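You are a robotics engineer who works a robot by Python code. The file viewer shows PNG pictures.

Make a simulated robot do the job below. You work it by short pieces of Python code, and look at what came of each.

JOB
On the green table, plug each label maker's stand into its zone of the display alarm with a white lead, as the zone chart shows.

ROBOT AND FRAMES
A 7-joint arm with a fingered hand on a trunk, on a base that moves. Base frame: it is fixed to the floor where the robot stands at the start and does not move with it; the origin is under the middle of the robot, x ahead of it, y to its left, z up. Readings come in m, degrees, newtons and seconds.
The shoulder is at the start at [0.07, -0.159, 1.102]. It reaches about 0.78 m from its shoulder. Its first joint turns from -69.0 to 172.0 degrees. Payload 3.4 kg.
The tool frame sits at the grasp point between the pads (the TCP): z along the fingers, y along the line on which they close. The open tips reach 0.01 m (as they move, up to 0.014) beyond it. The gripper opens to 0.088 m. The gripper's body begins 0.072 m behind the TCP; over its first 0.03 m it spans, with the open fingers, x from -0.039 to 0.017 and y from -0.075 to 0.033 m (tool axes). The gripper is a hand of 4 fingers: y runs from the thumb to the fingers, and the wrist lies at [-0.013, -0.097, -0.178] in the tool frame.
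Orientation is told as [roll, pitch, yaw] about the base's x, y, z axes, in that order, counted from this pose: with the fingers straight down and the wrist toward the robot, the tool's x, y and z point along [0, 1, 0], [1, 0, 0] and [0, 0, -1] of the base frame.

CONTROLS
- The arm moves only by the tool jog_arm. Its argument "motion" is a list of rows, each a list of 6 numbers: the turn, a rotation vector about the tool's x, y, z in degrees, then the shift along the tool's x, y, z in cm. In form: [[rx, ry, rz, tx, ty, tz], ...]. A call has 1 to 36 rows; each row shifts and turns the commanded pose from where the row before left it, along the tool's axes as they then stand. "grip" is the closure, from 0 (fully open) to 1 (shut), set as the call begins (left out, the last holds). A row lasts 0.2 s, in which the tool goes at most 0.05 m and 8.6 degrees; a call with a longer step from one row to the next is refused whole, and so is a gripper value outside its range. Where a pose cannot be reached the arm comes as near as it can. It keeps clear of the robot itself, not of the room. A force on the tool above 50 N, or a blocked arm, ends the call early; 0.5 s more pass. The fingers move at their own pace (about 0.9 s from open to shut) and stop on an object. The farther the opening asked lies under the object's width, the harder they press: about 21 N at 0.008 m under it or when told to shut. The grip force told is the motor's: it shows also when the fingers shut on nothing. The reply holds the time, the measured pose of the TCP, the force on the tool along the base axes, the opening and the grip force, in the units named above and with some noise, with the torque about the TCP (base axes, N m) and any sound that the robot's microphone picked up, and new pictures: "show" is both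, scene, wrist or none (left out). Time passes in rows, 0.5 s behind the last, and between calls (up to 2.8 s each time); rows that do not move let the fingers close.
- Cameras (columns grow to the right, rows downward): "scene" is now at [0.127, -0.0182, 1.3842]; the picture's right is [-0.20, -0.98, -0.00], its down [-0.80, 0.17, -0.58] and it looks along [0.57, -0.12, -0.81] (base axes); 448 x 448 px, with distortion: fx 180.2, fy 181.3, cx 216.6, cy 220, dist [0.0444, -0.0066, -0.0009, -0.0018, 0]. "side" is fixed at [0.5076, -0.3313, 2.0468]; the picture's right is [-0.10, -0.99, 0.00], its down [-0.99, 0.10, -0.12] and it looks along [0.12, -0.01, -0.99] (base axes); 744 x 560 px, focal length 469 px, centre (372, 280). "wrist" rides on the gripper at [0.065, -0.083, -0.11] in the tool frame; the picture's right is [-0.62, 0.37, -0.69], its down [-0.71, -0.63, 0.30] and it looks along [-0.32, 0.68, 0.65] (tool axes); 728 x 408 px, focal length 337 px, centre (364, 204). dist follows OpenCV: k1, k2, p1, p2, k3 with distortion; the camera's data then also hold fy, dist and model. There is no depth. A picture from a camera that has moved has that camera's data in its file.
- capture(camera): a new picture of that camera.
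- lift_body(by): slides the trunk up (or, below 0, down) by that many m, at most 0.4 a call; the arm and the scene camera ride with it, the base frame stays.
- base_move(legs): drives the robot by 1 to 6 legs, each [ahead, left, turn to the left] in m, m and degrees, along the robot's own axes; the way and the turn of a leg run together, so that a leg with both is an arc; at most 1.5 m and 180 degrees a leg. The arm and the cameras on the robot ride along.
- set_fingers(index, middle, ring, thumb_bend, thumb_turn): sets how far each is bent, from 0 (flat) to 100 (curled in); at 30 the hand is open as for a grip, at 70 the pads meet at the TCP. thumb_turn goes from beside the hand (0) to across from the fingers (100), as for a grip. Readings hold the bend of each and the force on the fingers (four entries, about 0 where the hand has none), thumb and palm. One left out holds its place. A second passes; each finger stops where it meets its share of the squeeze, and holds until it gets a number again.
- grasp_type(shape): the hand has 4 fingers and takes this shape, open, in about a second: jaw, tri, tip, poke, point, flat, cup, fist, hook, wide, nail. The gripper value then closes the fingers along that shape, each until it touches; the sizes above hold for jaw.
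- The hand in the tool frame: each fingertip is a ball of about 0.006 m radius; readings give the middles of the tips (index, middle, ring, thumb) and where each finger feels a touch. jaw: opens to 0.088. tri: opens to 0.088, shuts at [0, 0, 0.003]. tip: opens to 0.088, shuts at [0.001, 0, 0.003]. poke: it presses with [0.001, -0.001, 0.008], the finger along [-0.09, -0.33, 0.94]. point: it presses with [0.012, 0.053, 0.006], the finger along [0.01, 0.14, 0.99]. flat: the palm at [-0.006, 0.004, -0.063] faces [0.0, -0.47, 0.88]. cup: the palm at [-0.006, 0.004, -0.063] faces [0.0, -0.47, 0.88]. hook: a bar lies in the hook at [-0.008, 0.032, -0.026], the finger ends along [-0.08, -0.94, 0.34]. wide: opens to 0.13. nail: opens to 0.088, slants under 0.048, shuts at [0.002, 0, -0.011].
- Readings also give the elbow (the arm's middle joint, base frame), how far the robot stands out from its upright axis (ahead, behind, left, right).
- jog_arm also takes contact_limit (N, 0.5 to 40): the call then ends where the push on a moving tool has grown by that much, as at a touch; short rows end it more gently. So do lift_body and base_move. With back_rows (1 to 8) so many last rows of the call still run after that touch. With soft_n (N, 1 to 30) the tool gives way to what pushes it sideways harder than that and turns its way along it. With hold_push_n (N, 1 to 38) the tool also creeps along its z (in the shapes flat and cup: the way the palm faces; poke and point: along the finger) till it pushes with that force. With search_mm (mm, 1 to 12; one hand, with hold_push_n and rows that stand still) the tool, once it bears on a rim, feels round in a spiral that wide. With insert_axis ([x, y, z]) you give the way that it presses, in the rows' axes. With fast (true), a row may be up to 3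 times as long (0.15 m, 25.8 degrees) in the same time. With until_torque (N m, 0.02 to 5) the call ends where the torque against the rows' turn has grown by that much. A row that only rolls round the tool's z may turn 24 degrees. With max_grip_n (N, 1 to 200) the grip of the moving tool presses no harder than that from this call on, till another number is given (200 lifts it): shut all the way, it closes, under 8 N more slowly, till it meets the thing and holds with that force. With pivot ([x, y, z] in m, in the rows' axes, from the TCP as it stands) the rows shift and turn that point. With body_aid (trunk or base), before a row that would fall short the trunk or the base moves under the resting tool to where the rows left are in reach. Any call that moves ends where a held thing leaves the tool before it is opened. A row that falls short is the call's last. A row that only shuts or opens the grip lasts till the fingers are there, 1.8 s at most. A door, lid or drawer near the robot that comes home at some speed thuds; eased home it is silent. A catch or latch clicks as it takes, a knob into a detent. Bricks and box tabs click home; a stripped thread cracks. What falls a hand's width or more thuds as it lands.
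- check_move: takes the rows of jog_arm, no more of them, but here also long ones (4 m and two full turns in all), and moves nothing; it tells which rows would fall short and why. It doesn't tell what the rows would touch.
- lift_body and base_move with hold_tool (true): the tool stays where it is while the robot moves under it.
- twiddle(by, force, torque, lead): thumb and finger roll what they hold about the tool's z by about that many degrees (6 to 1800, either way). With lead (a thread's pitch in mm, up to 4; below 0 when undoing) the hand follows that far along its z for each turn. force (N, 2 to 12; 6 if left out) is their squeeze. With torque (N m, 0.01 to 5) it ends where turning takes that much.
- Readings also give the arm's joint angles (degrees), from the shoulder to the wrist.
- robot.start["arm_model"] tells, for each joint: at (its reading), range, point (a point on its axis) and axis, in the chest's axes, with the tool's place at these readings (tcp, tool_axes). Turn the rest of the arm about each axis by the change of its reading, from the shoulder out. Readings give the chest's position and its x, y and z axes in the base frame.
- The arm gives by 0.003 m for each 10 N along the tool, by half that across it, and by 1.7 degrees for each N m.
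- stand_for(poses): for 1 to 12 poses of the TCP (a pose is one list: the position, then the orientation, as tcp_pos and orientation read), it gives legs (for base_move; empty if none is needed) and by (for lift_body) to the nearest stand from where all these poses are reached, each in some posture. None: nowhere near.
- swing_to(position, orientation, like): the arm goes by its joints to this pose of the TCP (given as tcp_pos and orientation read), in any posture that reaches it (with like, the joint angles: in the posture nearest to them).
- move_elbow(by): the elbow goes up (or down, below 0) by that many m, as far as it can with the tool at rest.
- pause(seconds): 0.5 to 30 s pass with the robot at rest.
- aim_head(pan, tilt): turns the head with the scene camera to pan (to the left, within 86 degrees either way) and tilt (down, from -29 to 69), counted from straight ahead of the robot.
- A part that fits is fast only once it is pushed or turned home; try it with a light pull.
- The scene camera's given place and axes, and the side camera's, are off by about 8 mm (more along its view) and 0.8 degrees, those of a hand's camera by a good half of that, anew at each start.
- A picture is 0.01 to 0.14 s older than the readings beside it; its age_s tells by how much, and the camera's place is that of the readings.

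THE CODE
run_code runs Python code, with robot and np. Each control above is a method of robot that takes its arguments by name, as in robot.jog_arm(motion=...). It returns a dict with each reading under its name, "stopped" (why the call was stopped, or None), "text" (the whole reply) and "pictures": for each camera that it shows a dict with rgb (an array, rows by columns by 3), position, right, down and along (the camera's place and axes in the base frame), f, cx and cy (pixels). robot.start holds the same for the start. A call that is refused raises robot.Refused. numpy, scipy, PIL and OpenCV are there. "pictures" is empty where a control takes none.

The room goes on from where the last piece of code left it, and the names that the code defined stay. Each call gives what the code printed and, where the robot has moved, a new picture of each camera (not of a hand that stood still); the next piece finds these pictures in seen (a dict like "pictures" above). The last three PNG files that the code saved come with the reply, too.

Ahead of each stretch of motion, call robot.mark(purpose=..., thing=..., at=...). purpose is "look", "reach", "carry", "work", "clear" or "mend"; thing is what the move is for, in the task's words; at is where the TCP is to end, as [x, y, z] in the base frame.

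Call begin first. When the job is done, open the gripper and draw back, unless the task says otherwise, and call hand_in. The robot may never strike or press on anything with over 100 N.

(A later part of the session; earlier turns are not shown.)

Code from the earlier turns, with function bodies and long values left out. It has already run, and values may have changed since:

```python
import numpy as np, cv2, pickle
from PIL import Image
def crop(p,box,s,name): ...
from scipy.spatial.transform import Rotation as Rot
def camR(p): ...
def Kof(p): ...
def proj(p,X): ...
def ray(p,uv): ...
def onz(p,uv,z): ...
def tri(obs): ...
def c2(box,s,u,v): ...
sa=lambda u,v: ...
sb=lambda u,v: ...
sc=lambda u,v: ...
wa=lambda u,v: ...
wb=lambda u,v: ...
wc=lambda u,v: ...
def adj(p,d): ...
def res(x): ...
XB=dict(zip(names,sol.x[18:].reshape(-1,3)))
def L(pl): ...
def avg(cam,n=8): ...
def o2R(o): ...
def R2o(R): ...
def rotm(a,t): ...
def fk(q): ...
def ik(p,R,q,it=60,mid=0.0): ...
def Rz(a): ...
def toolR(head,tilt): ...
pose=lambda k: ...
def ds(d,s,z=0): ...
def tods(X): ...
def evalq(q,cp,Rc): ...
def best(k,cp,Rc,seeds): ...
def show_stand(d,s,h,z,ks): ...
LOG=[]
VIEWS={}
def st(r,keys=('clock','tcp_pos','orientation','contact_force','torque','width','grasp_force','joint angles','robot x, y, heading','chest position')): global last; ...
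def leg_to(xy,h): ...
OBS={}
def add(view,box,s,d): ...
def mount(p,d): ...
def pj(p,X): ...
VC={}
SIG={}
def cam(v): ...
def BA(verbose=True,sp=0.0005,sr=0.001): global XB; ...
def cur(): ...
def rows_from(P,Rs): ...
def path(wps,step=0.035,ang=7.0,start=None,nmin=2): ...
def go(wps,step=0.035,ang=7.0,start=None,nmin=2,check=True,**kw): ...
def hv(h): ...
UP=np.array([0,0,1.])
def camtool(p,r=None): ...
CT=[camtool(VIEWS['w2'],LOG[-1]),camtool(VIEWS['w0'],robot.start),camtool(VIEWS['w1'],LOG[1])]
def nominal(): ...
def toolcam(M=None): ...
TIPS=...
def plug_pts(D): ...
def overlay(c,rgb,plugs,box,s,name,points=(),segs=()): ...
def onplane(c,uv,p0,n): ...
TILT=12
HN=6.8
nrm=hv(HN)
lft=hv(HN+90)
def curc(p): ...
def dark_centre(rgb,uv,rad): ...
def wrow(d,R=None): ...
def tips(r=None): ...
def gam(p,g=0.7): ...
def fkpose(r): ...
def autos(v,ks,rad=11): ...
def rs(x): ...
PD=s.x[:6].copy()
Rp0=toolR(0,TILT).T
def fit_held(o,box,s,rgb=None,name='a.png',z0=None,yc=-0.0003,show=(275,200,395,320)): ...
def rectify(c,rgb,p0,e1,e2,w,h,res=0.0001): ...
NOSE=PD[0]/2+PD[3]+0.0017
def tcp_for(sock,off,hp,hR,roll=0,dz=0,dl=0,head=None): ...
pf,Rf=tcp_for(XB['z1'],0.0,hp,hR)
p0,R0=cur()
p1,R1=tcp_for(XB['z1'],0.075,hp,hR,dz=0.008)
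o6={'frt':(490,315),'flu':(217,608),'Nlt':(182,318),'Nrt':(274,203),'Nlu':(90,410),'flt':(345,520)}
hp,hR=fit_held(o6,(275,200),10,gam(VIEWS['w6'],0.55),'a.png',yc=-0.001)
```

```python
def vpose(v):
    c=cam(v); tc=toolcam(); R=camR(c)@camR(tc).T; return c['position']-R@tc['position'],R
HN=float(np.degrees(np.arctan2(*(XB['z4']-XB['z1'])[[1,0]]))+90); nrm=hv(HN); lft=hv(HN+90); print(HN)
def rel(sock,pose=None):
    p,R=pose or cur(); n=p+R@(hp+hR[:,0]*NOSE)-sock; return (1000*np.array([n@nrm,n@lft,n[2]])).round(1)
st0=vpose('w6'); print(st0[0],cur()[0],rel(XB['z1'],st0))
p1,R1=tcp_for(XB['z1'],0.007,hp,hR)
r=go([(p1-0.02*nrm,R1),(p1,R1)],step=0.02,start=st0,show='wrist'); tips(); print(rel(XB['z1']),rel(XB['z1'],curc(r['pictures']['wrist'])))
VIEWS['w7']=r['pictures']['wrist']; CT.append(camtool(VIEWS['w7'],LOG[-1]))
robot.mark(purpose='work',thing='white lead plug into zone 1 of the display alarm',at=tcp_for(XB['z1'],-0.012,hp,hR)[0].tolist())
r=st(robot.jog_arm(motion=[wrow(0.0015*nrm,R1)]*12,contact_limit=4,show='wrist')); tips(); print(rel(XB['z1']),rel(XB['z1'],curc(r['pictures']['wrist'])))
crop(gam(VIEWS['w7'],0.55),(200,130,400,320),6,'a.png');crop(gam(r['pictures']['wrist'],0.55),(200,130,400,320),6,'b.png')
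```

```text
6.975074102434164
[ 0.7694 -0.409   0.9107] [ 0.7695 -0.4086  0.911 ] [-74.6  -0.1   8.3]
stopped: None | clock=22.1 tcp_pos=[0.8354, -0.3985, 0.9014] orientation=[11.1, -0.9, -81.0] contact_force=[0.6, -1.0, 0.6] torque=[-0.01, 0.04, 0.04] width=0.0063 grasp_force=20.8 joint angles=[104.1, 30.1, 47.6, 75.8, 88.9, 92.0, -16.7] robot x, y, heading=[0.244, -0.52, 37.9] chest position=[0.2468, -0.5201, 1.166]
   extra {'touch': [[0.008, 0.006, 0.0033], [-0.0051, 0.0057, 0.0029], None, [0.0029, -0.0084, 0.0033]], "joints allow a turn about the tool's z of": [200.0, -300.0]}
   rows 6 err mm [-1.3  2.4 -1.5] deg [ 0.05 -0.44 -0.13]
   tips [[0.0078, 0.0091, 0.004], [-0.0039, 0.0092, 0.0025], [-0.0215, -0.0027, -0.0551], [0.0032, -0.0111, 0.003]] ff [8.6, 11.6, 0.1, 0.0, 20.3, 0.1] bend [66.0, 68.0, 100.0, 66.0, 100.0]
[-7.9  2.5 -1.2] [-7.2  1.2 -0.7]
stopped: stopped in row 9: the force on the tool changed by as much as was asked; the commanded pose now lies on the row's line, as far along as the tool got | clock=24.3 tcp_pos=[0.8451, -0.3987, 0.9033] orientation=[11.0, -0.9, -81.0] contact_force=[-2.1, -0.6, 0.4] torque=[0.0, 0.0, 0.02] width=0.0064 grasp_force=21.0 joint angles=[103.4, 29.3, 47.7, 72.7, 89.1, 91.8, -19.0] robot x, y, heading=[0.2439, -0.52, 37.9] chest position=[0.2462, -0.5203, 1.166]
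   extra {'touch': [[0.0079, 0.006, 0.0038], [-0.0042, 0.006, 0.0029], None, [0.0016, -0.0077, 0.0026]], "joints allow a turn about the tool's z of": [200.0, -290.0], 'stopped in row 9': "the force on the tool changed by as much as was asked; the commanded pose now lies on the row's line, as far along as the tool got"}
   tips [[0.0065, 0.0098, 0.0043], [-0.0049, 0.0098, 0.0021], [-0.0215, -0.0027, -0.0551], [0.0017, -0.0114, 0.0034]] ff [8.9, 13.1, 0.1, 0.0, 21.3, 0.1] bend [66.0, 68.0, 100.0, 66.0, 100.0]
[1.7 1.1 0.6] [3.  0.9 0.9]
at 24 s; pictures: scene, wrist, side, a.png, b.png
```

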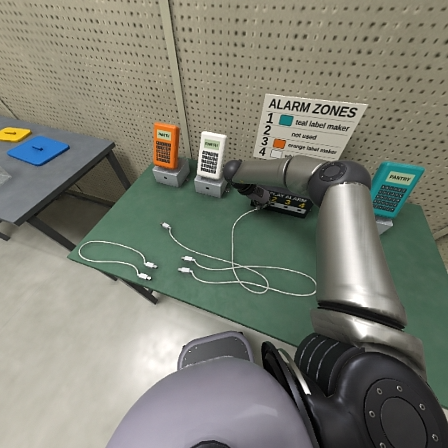

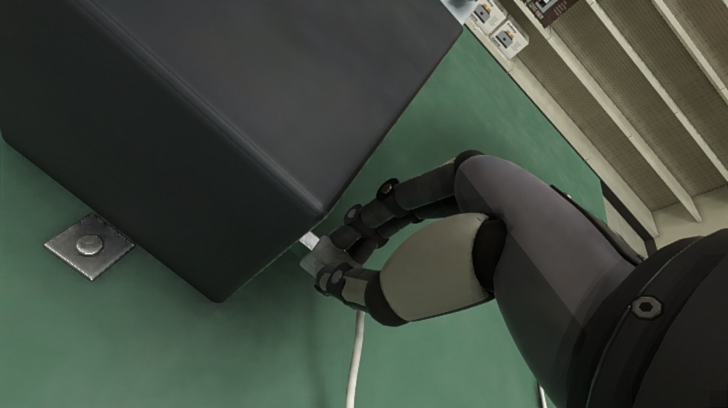

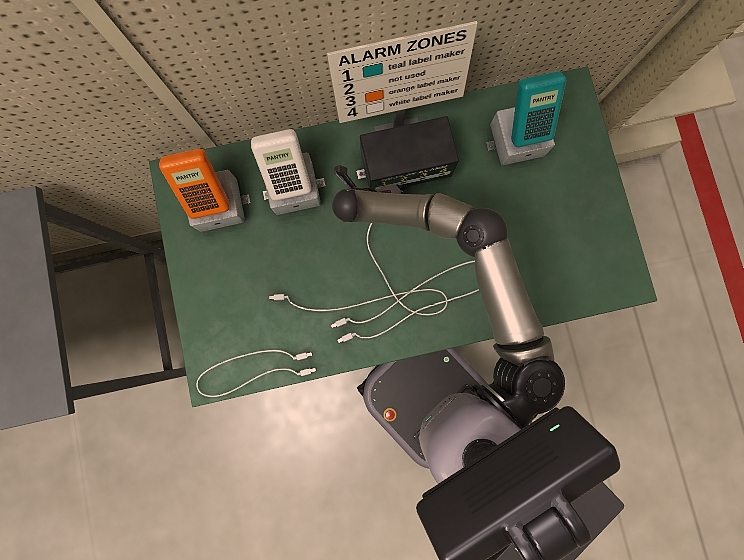

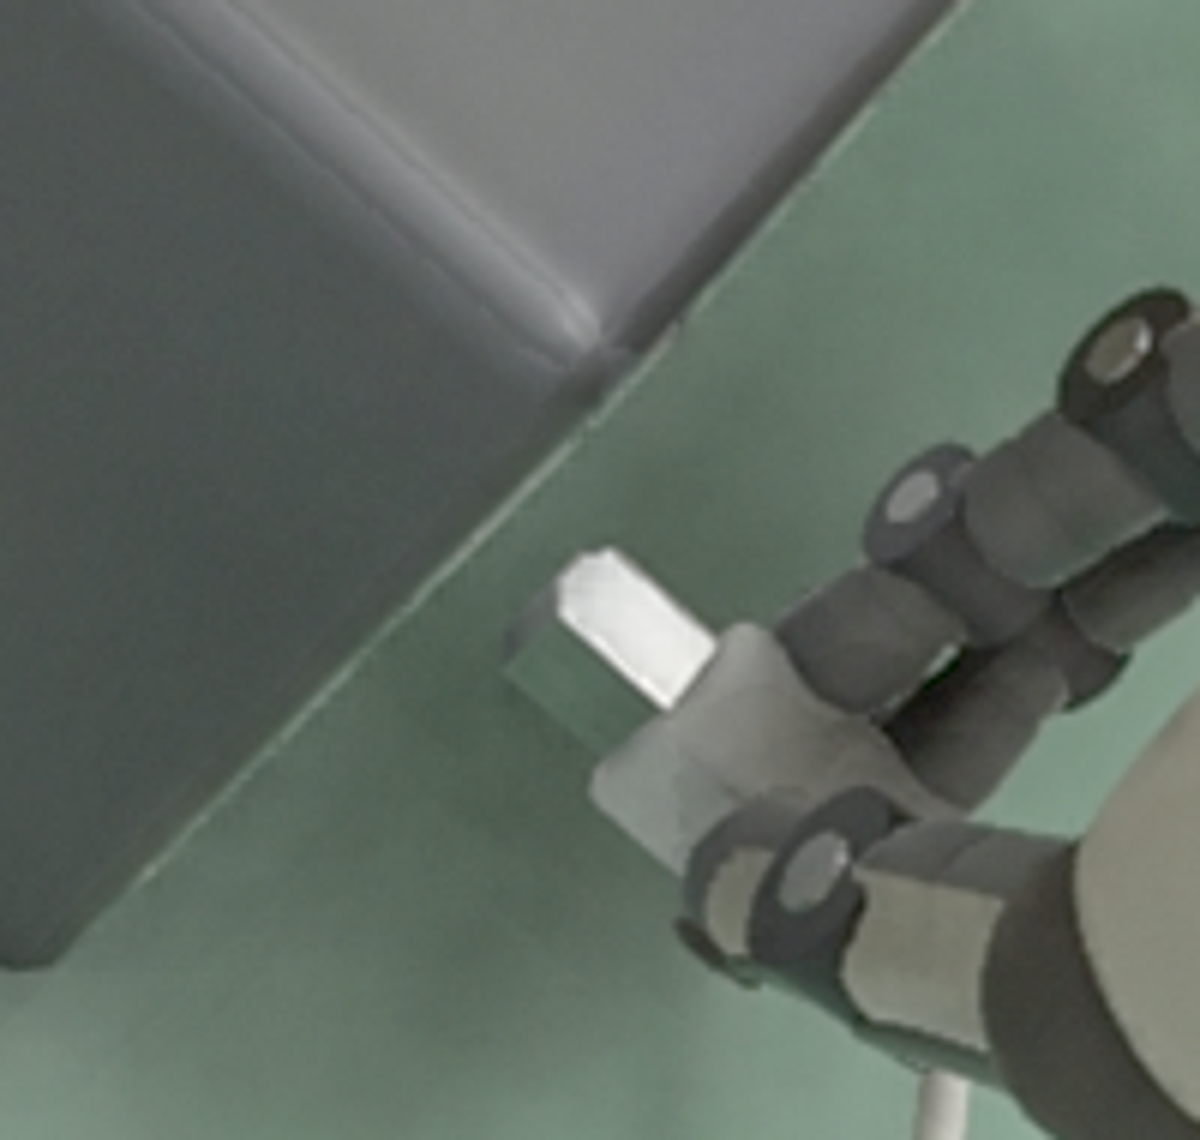

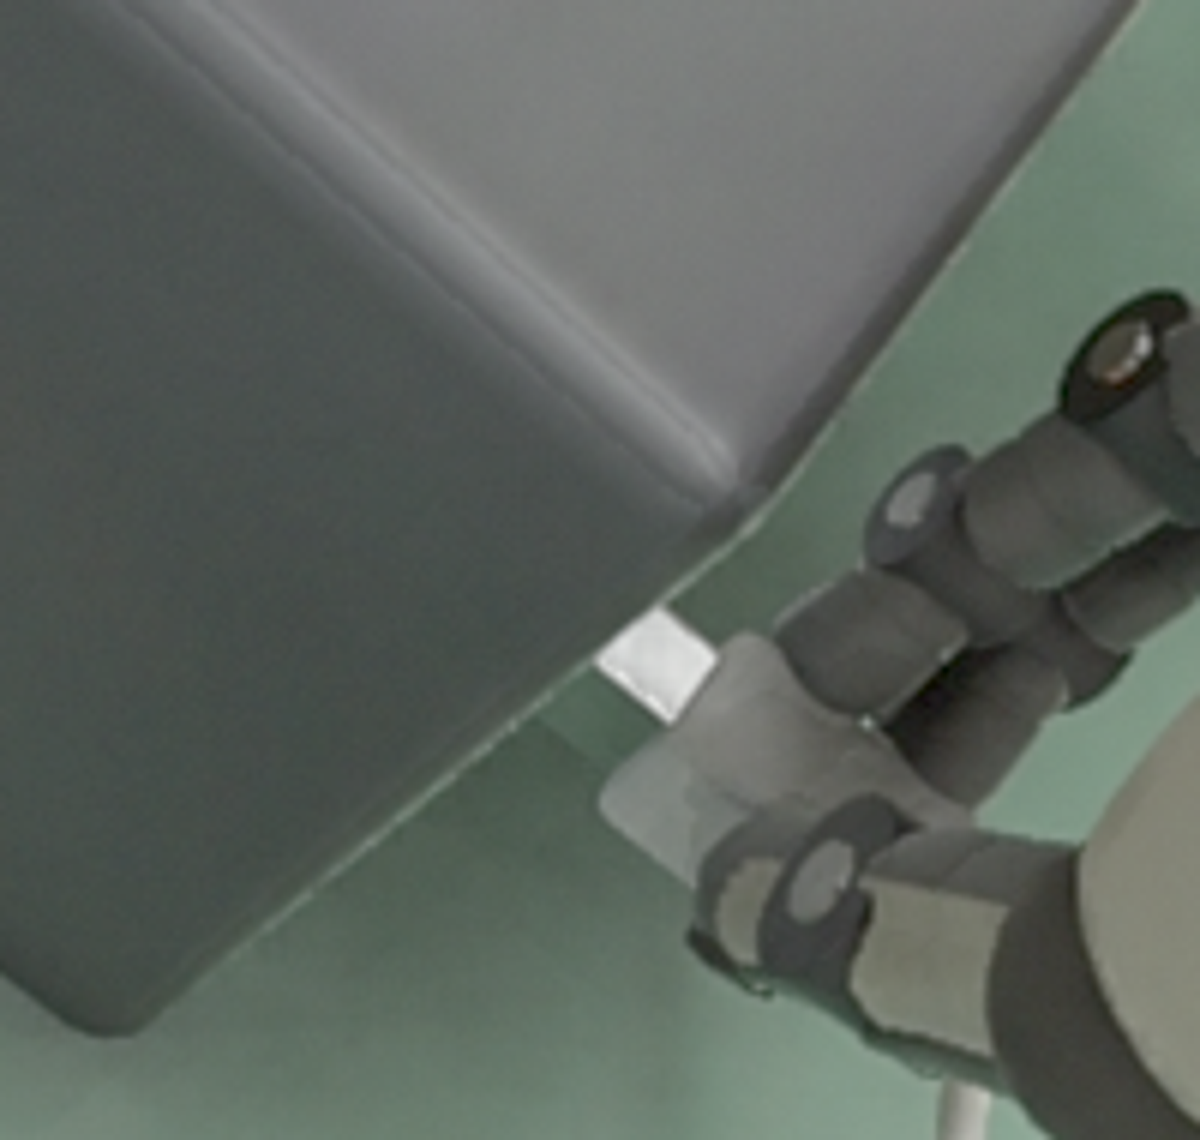

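```python
VIEWS['w8']=seen['wrist']; CT.append(camtool(VIEWS['w8'],LOG[-1]))
ax=[float(v) for v in cur()[1].T@nrm]
r=st(robot.jog_arm(motion=[[0]*6]*10,hold_push_n=10,search_mm=4,insert_axis=ax,show='wrist')); tips(); print(rel(XB['z1']),rel(XB['z1'],curc(r['pictures']['wrist'])))
crop(gam(r['pictures']['wrist'],0.55),(200,130,400,320),6,'b.png')
```

```text
stopped: stopped in row 10: it sank and bears again, or is held from two sides; the commanded pose is now the measured one | clock=36.7 tcp_pos=[0.8597, -0.3952, 0.911] orientation=[8.9, -0.7, -81.1] contact_force=[-6.7, -1.1, 3.2] torque=[-0.02, -0.06, -0.03] width=0.0067 grasp_force=21.0 joint angles=[102.0, 27.5, 48.4, 65.0, 90.9, 92.5, -25.6] robot x, y, heading=[0.244, -0.52, 37.9] chest position=[0.2449, -0.5207, 1.1664]
   extra {'mean force': [-4.73, -0.93, 1.0], 'touch': [[0.0135, 0.0129, -0.0086], [-0.0065, 0.0046, 0.0079], None, [0.0062, -0.0034, 0.0037]], "joints allow a turn about the tool's z of": [50.0, -250.0], 'the tool went since the first touch': [0.0145, 0.0031, 0.0062], 'stopped in row 10': 'it sank and bears again, or is held from two sides; the commanded pose is now the measured one'}
   tips [[0.0074, 0.0027, 0.0008], [-0.0091, 0.0075, 0.0007], [-0.0215, -0.0027, -0.0551], [0.0085, -0.0035, 0.0001]] ff [3.5, 11.0, 0.0, 0.0, 19.9, 0.0] bend [72.0, 70.0, 100.0, 68.0, 98.0]
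[16.3  2.8  7.2] [17.5  2.   7. ]
at 37 s; pictures: scene, wrist, side, b.png
```

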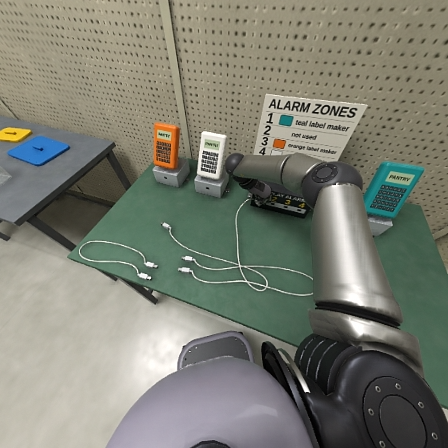

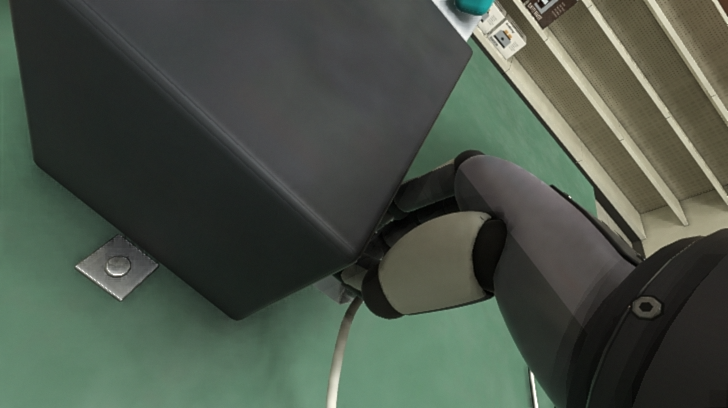

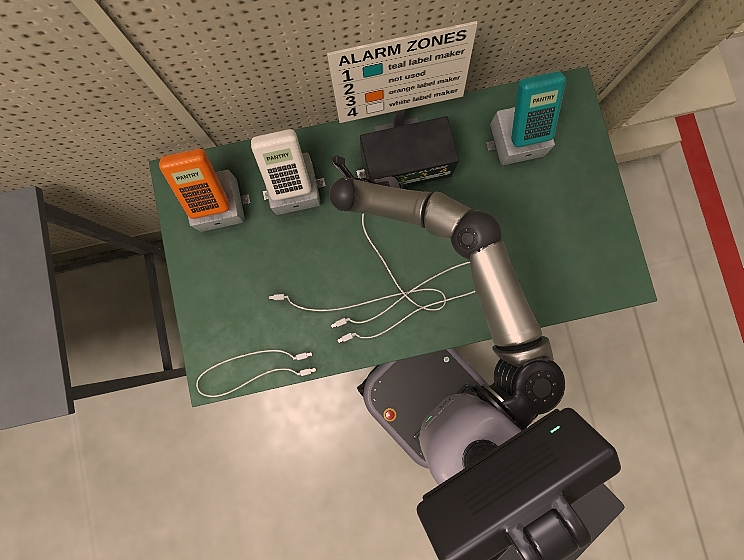

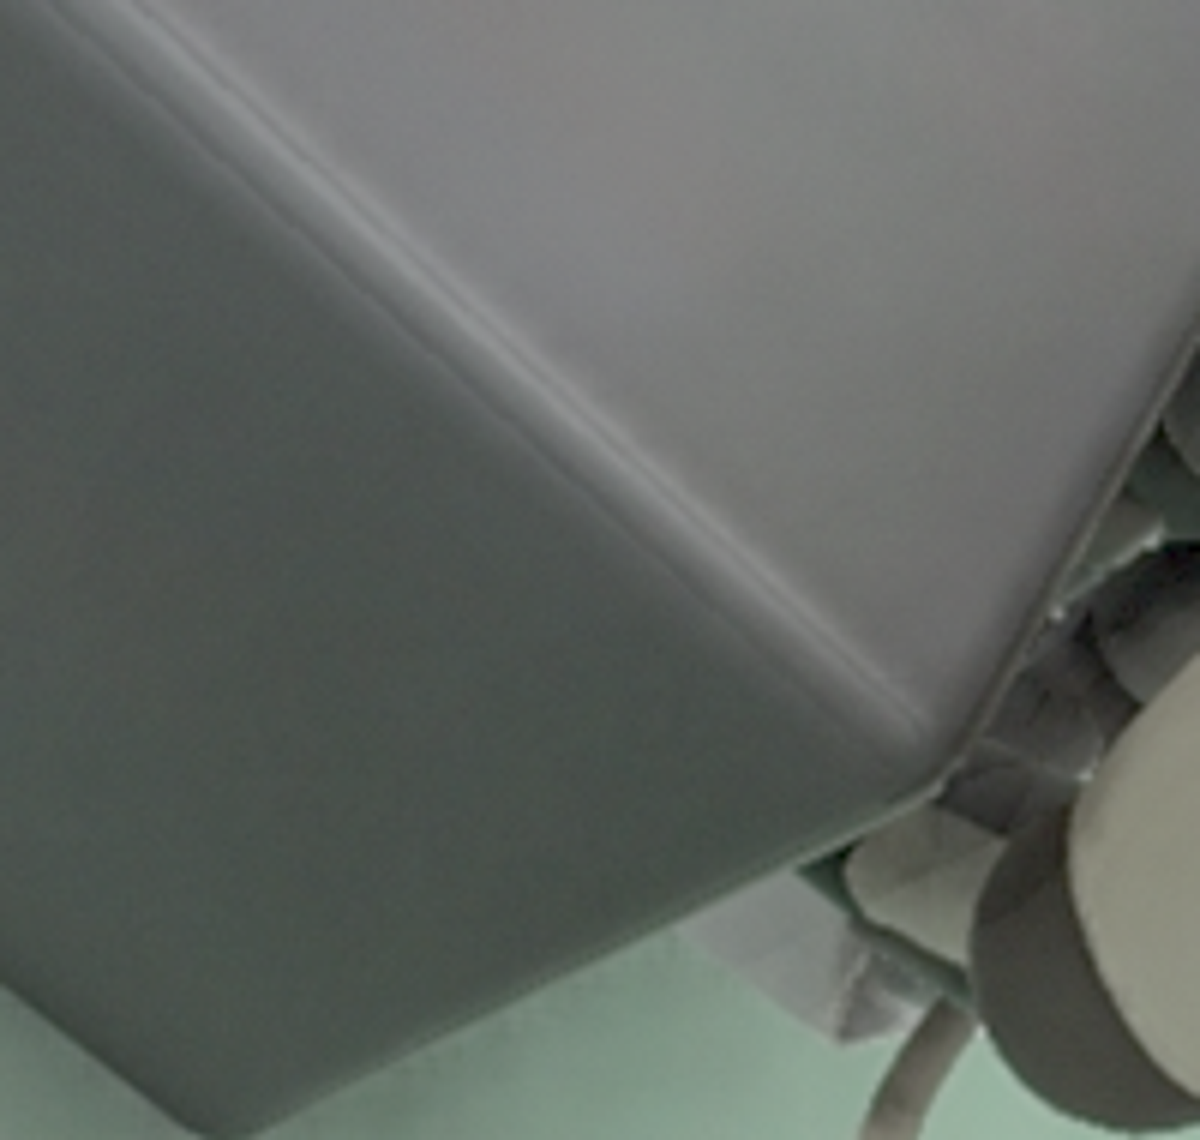

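```python
VIEWS['w9'],_=avg('wrist',8); CT.append(camtool(VIEWS['w9'],LOG[-1]))
c=cam('w9')
for nm_,dep in (('a.png',0.0),('b.png',0.0125)):
    overlay(c,gam(VIEWS['w9'],0.5),[(XB['z1']-(NOSE-dep)*nrm,Rz(HN))],(290,230,390,330),12,nm_,points=[XB['z1'],XB['Atl']])
Cq,_=avg('scene',8); crop(gam(Cq,0.7),(225,170,285,220),20,'c.png')
```

```text
at 37 s; pictures: a.png, b.png, c.png
```

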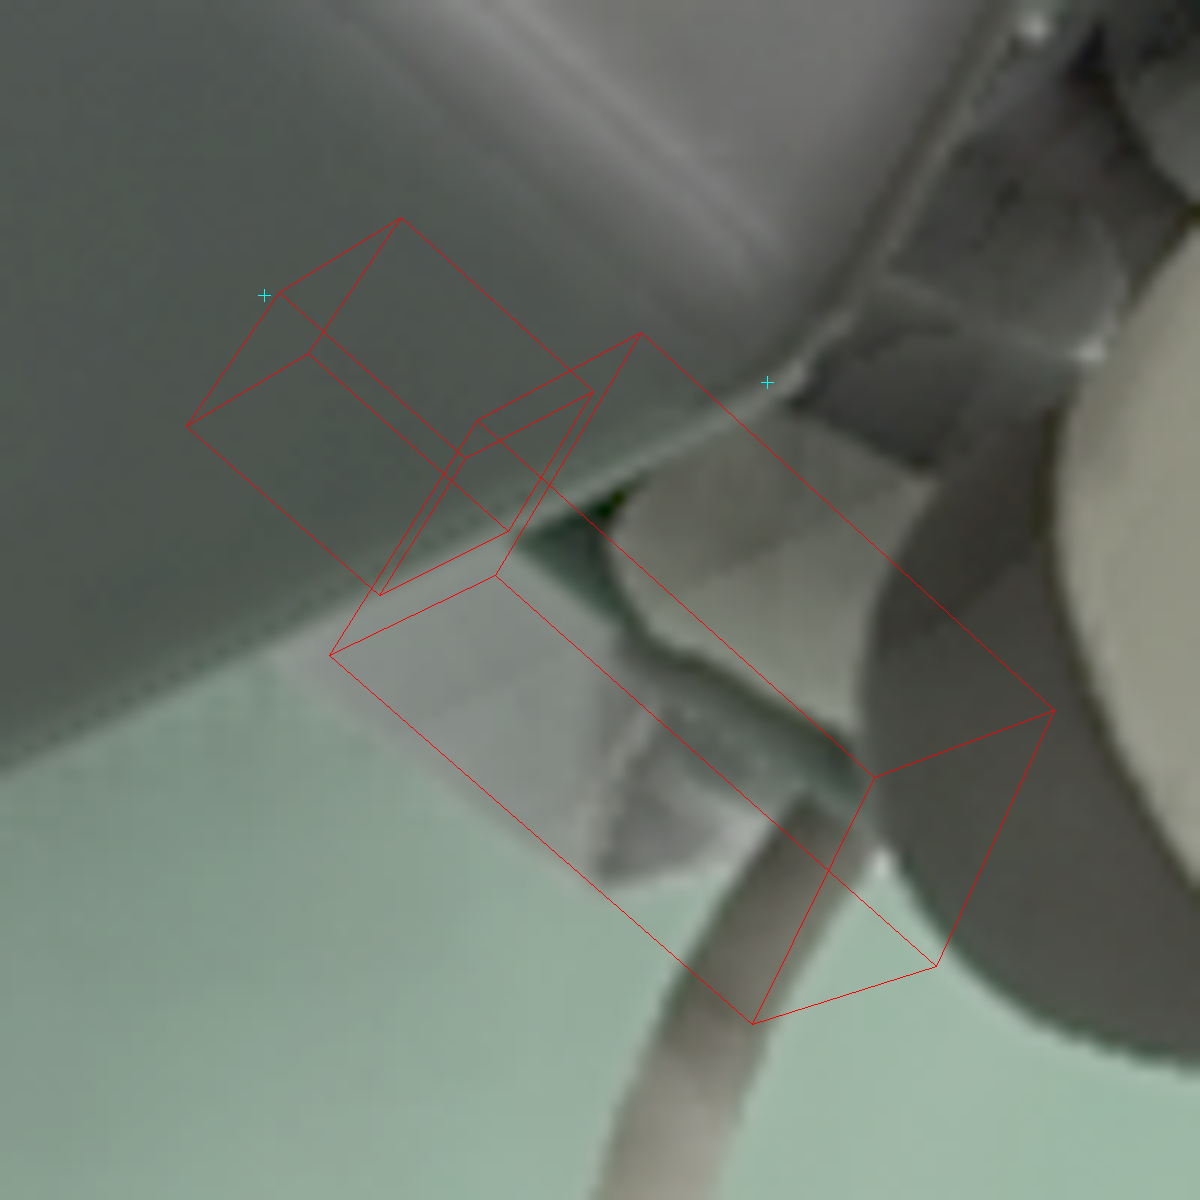

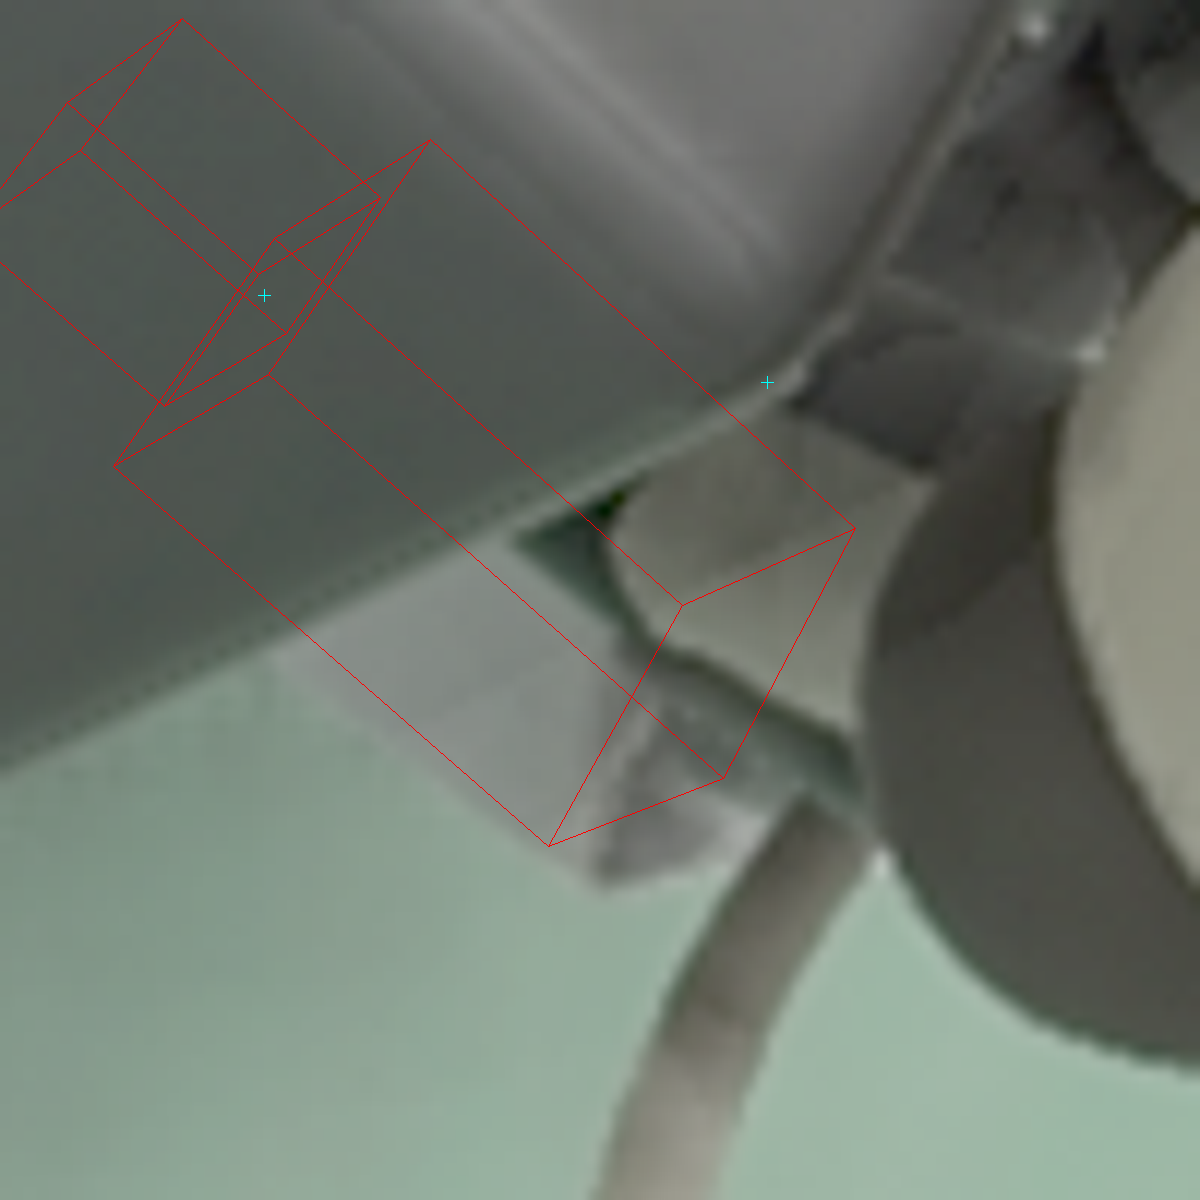

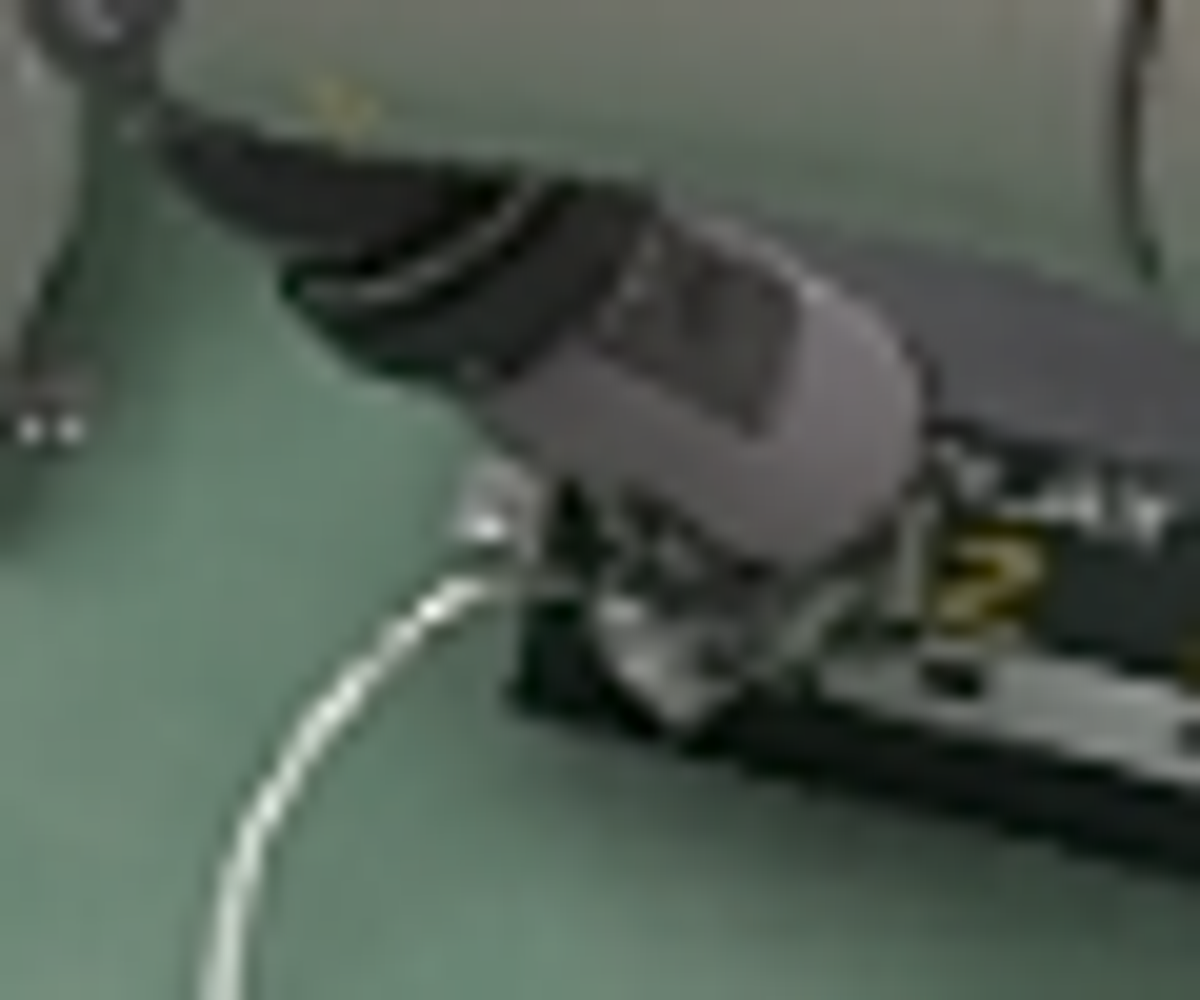

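```python
pg,Rg=tcp_for(XB['z1'],-0.009,np.array([0.003,0,0.005]),Rp0)
robot.mark(purpose='mend',thing='white lead plug in zone 1, new grip',at=pg.tolist())
rows=[[0]*6]*2+[wrow(-0.004*nrm),wrow(-0.005*nrm),wrow(-0.003*nrm)]
r=st(robot.jog_arm(motion=rows,grip=0.64,show='wrist')); tips()
VIEWS['w10'],_=avg('wrist',8); CT.append(camtool(VIEWS['w10'],LOG[-1]))
overlay(cam('w10'),gam(VIEWS['w10'],0.5),[(XB['z1']-(NOSE-0.0125)*nrm,Rz(HN))],(260,200,390,330),10,'a.png',points=[XB['z1'],XB['Atl']])
crop(gam(VIEWS['w10'],0.5),(260,200,390,330),10,'b.png')
Cq,_=avg('scene',8); crop(gam(Cq,0.7),(225,170,285,220),20,'c.png')
```

```text
stopped: None | clock=40.3 tcp_pos=[0.8518, -0.3952, 0.9079] orientation=[8.9, -0.6, -81.0] contact_force=[-1.4, 0.1, 0.2] torque=[0.03, -0.02, -0.02] width=0.0319 grasp_force=0.1 joint angles=[103.1, 28.4, 48.3, 68.7, 90.8, 92.6, -23.2] robot x, y, heading=[0.244, -0.52, 37.9] chest position=[0.2477, -0.5208, 1.166]
   extra {"joints allow a turn about the tool's z of": [200.0, -280.0]}
   tips [[0.0075, 0.022, 0.0034], [-0.007, 0.022, 0.0035], [-0.021, -0.0067, -0.0464], [0.0003, -0.0234, 0.0031]] ff [0.1, 0.0, 0.0, 0.0, 0.0, 0.0] bend [56.0, 55.0, 95.0, 56.0, 100.0]
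at 40 s; pictures: scene, wrist, side, a.png, b.png, c.png
```

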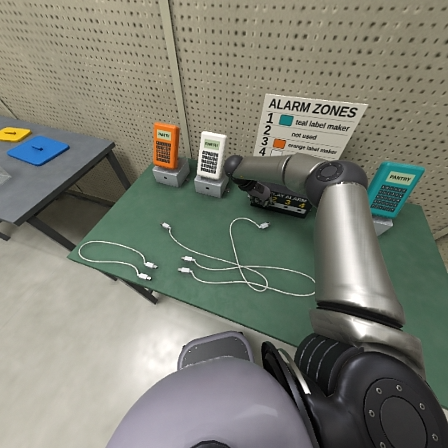

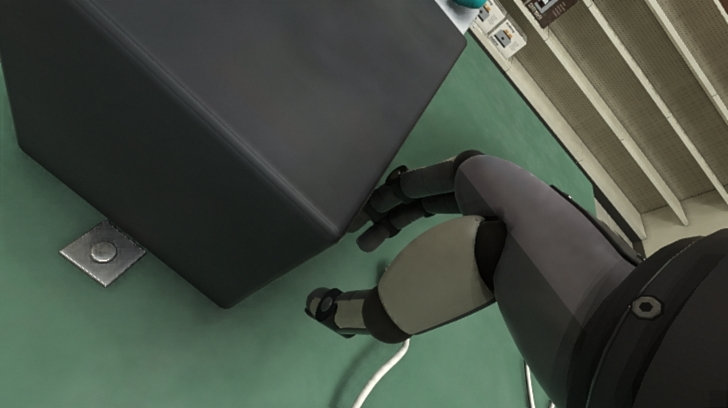

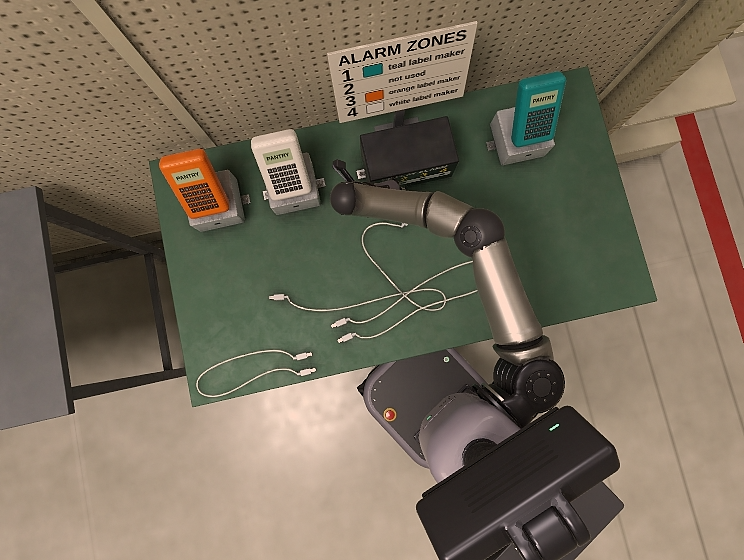

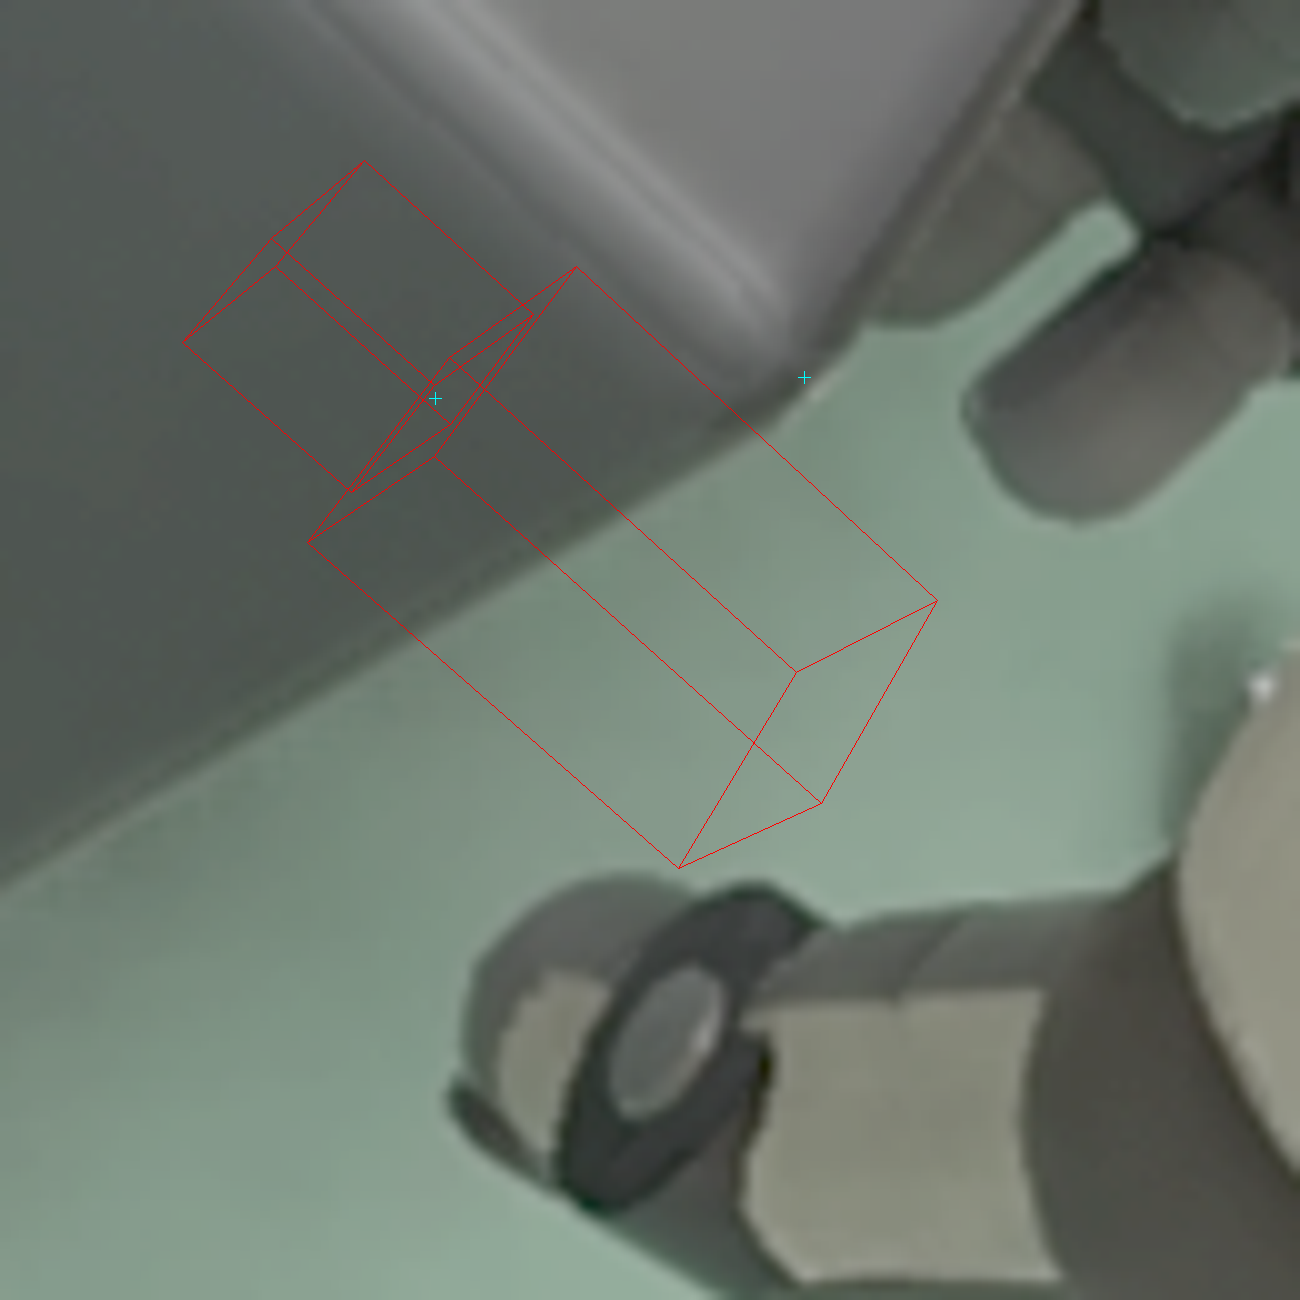

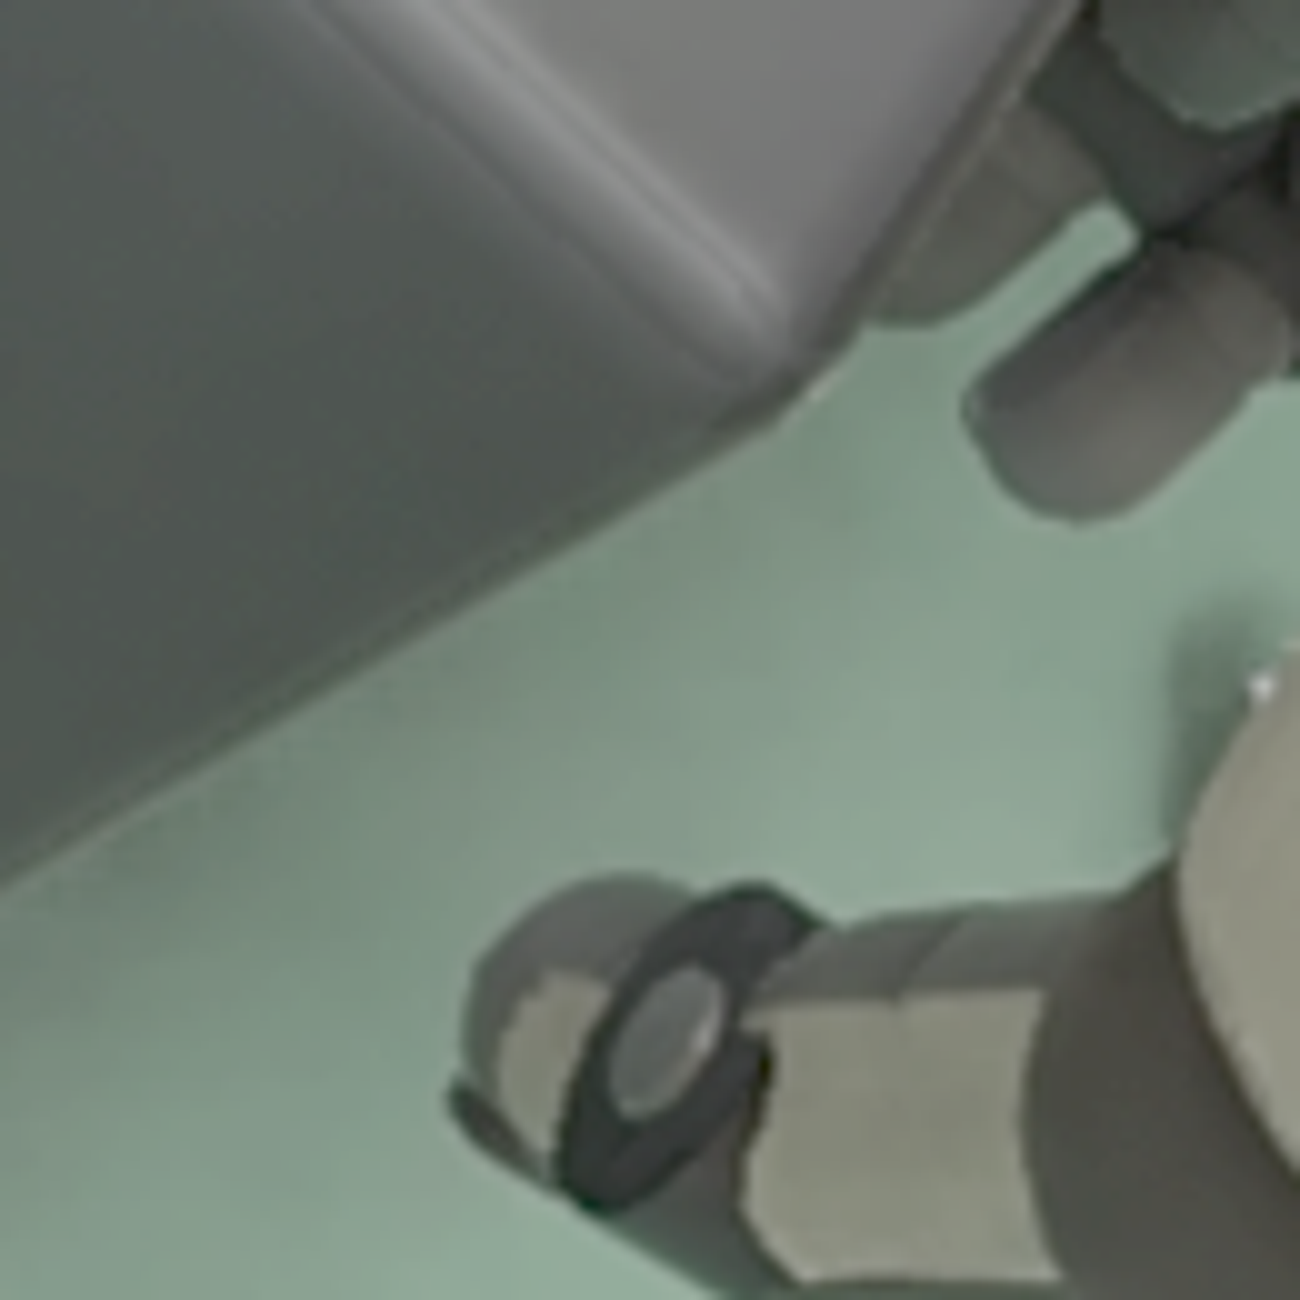

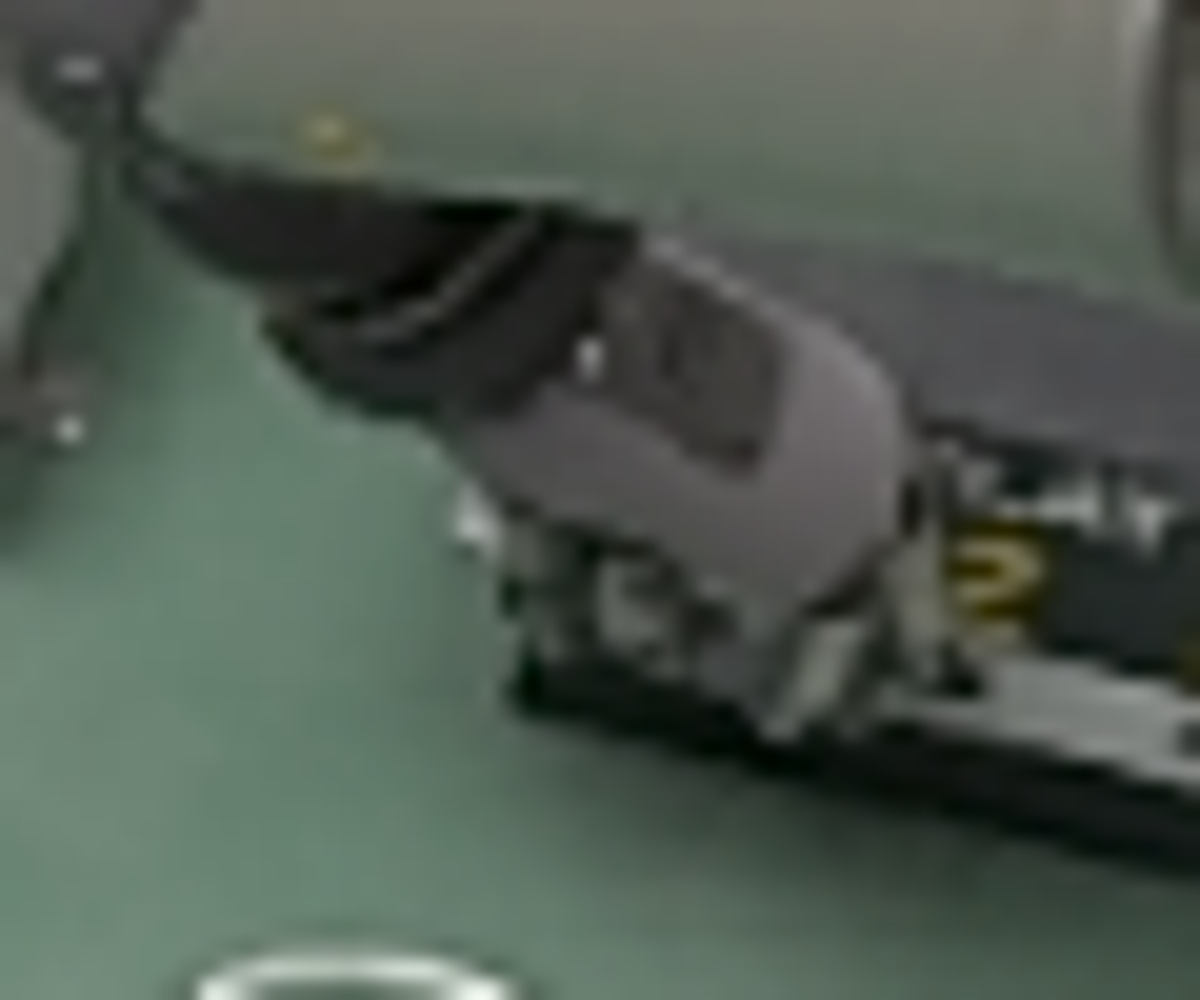

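```python
VIEWS['c2']=Cq
crop(gam(Cq,0.8),(222,205,282,240),22,'a.png')
Sq,_=avg('side',8); crop(Sq,(340,190,440,260),13,'b.png')
print(onz(cam('c2'),np.array([[264.5,225.5]]),0.86))
```

```text
[[ 0.7912 -0.4482  0.86  ]]
at 40 s; pictures: a.png, b.png
```

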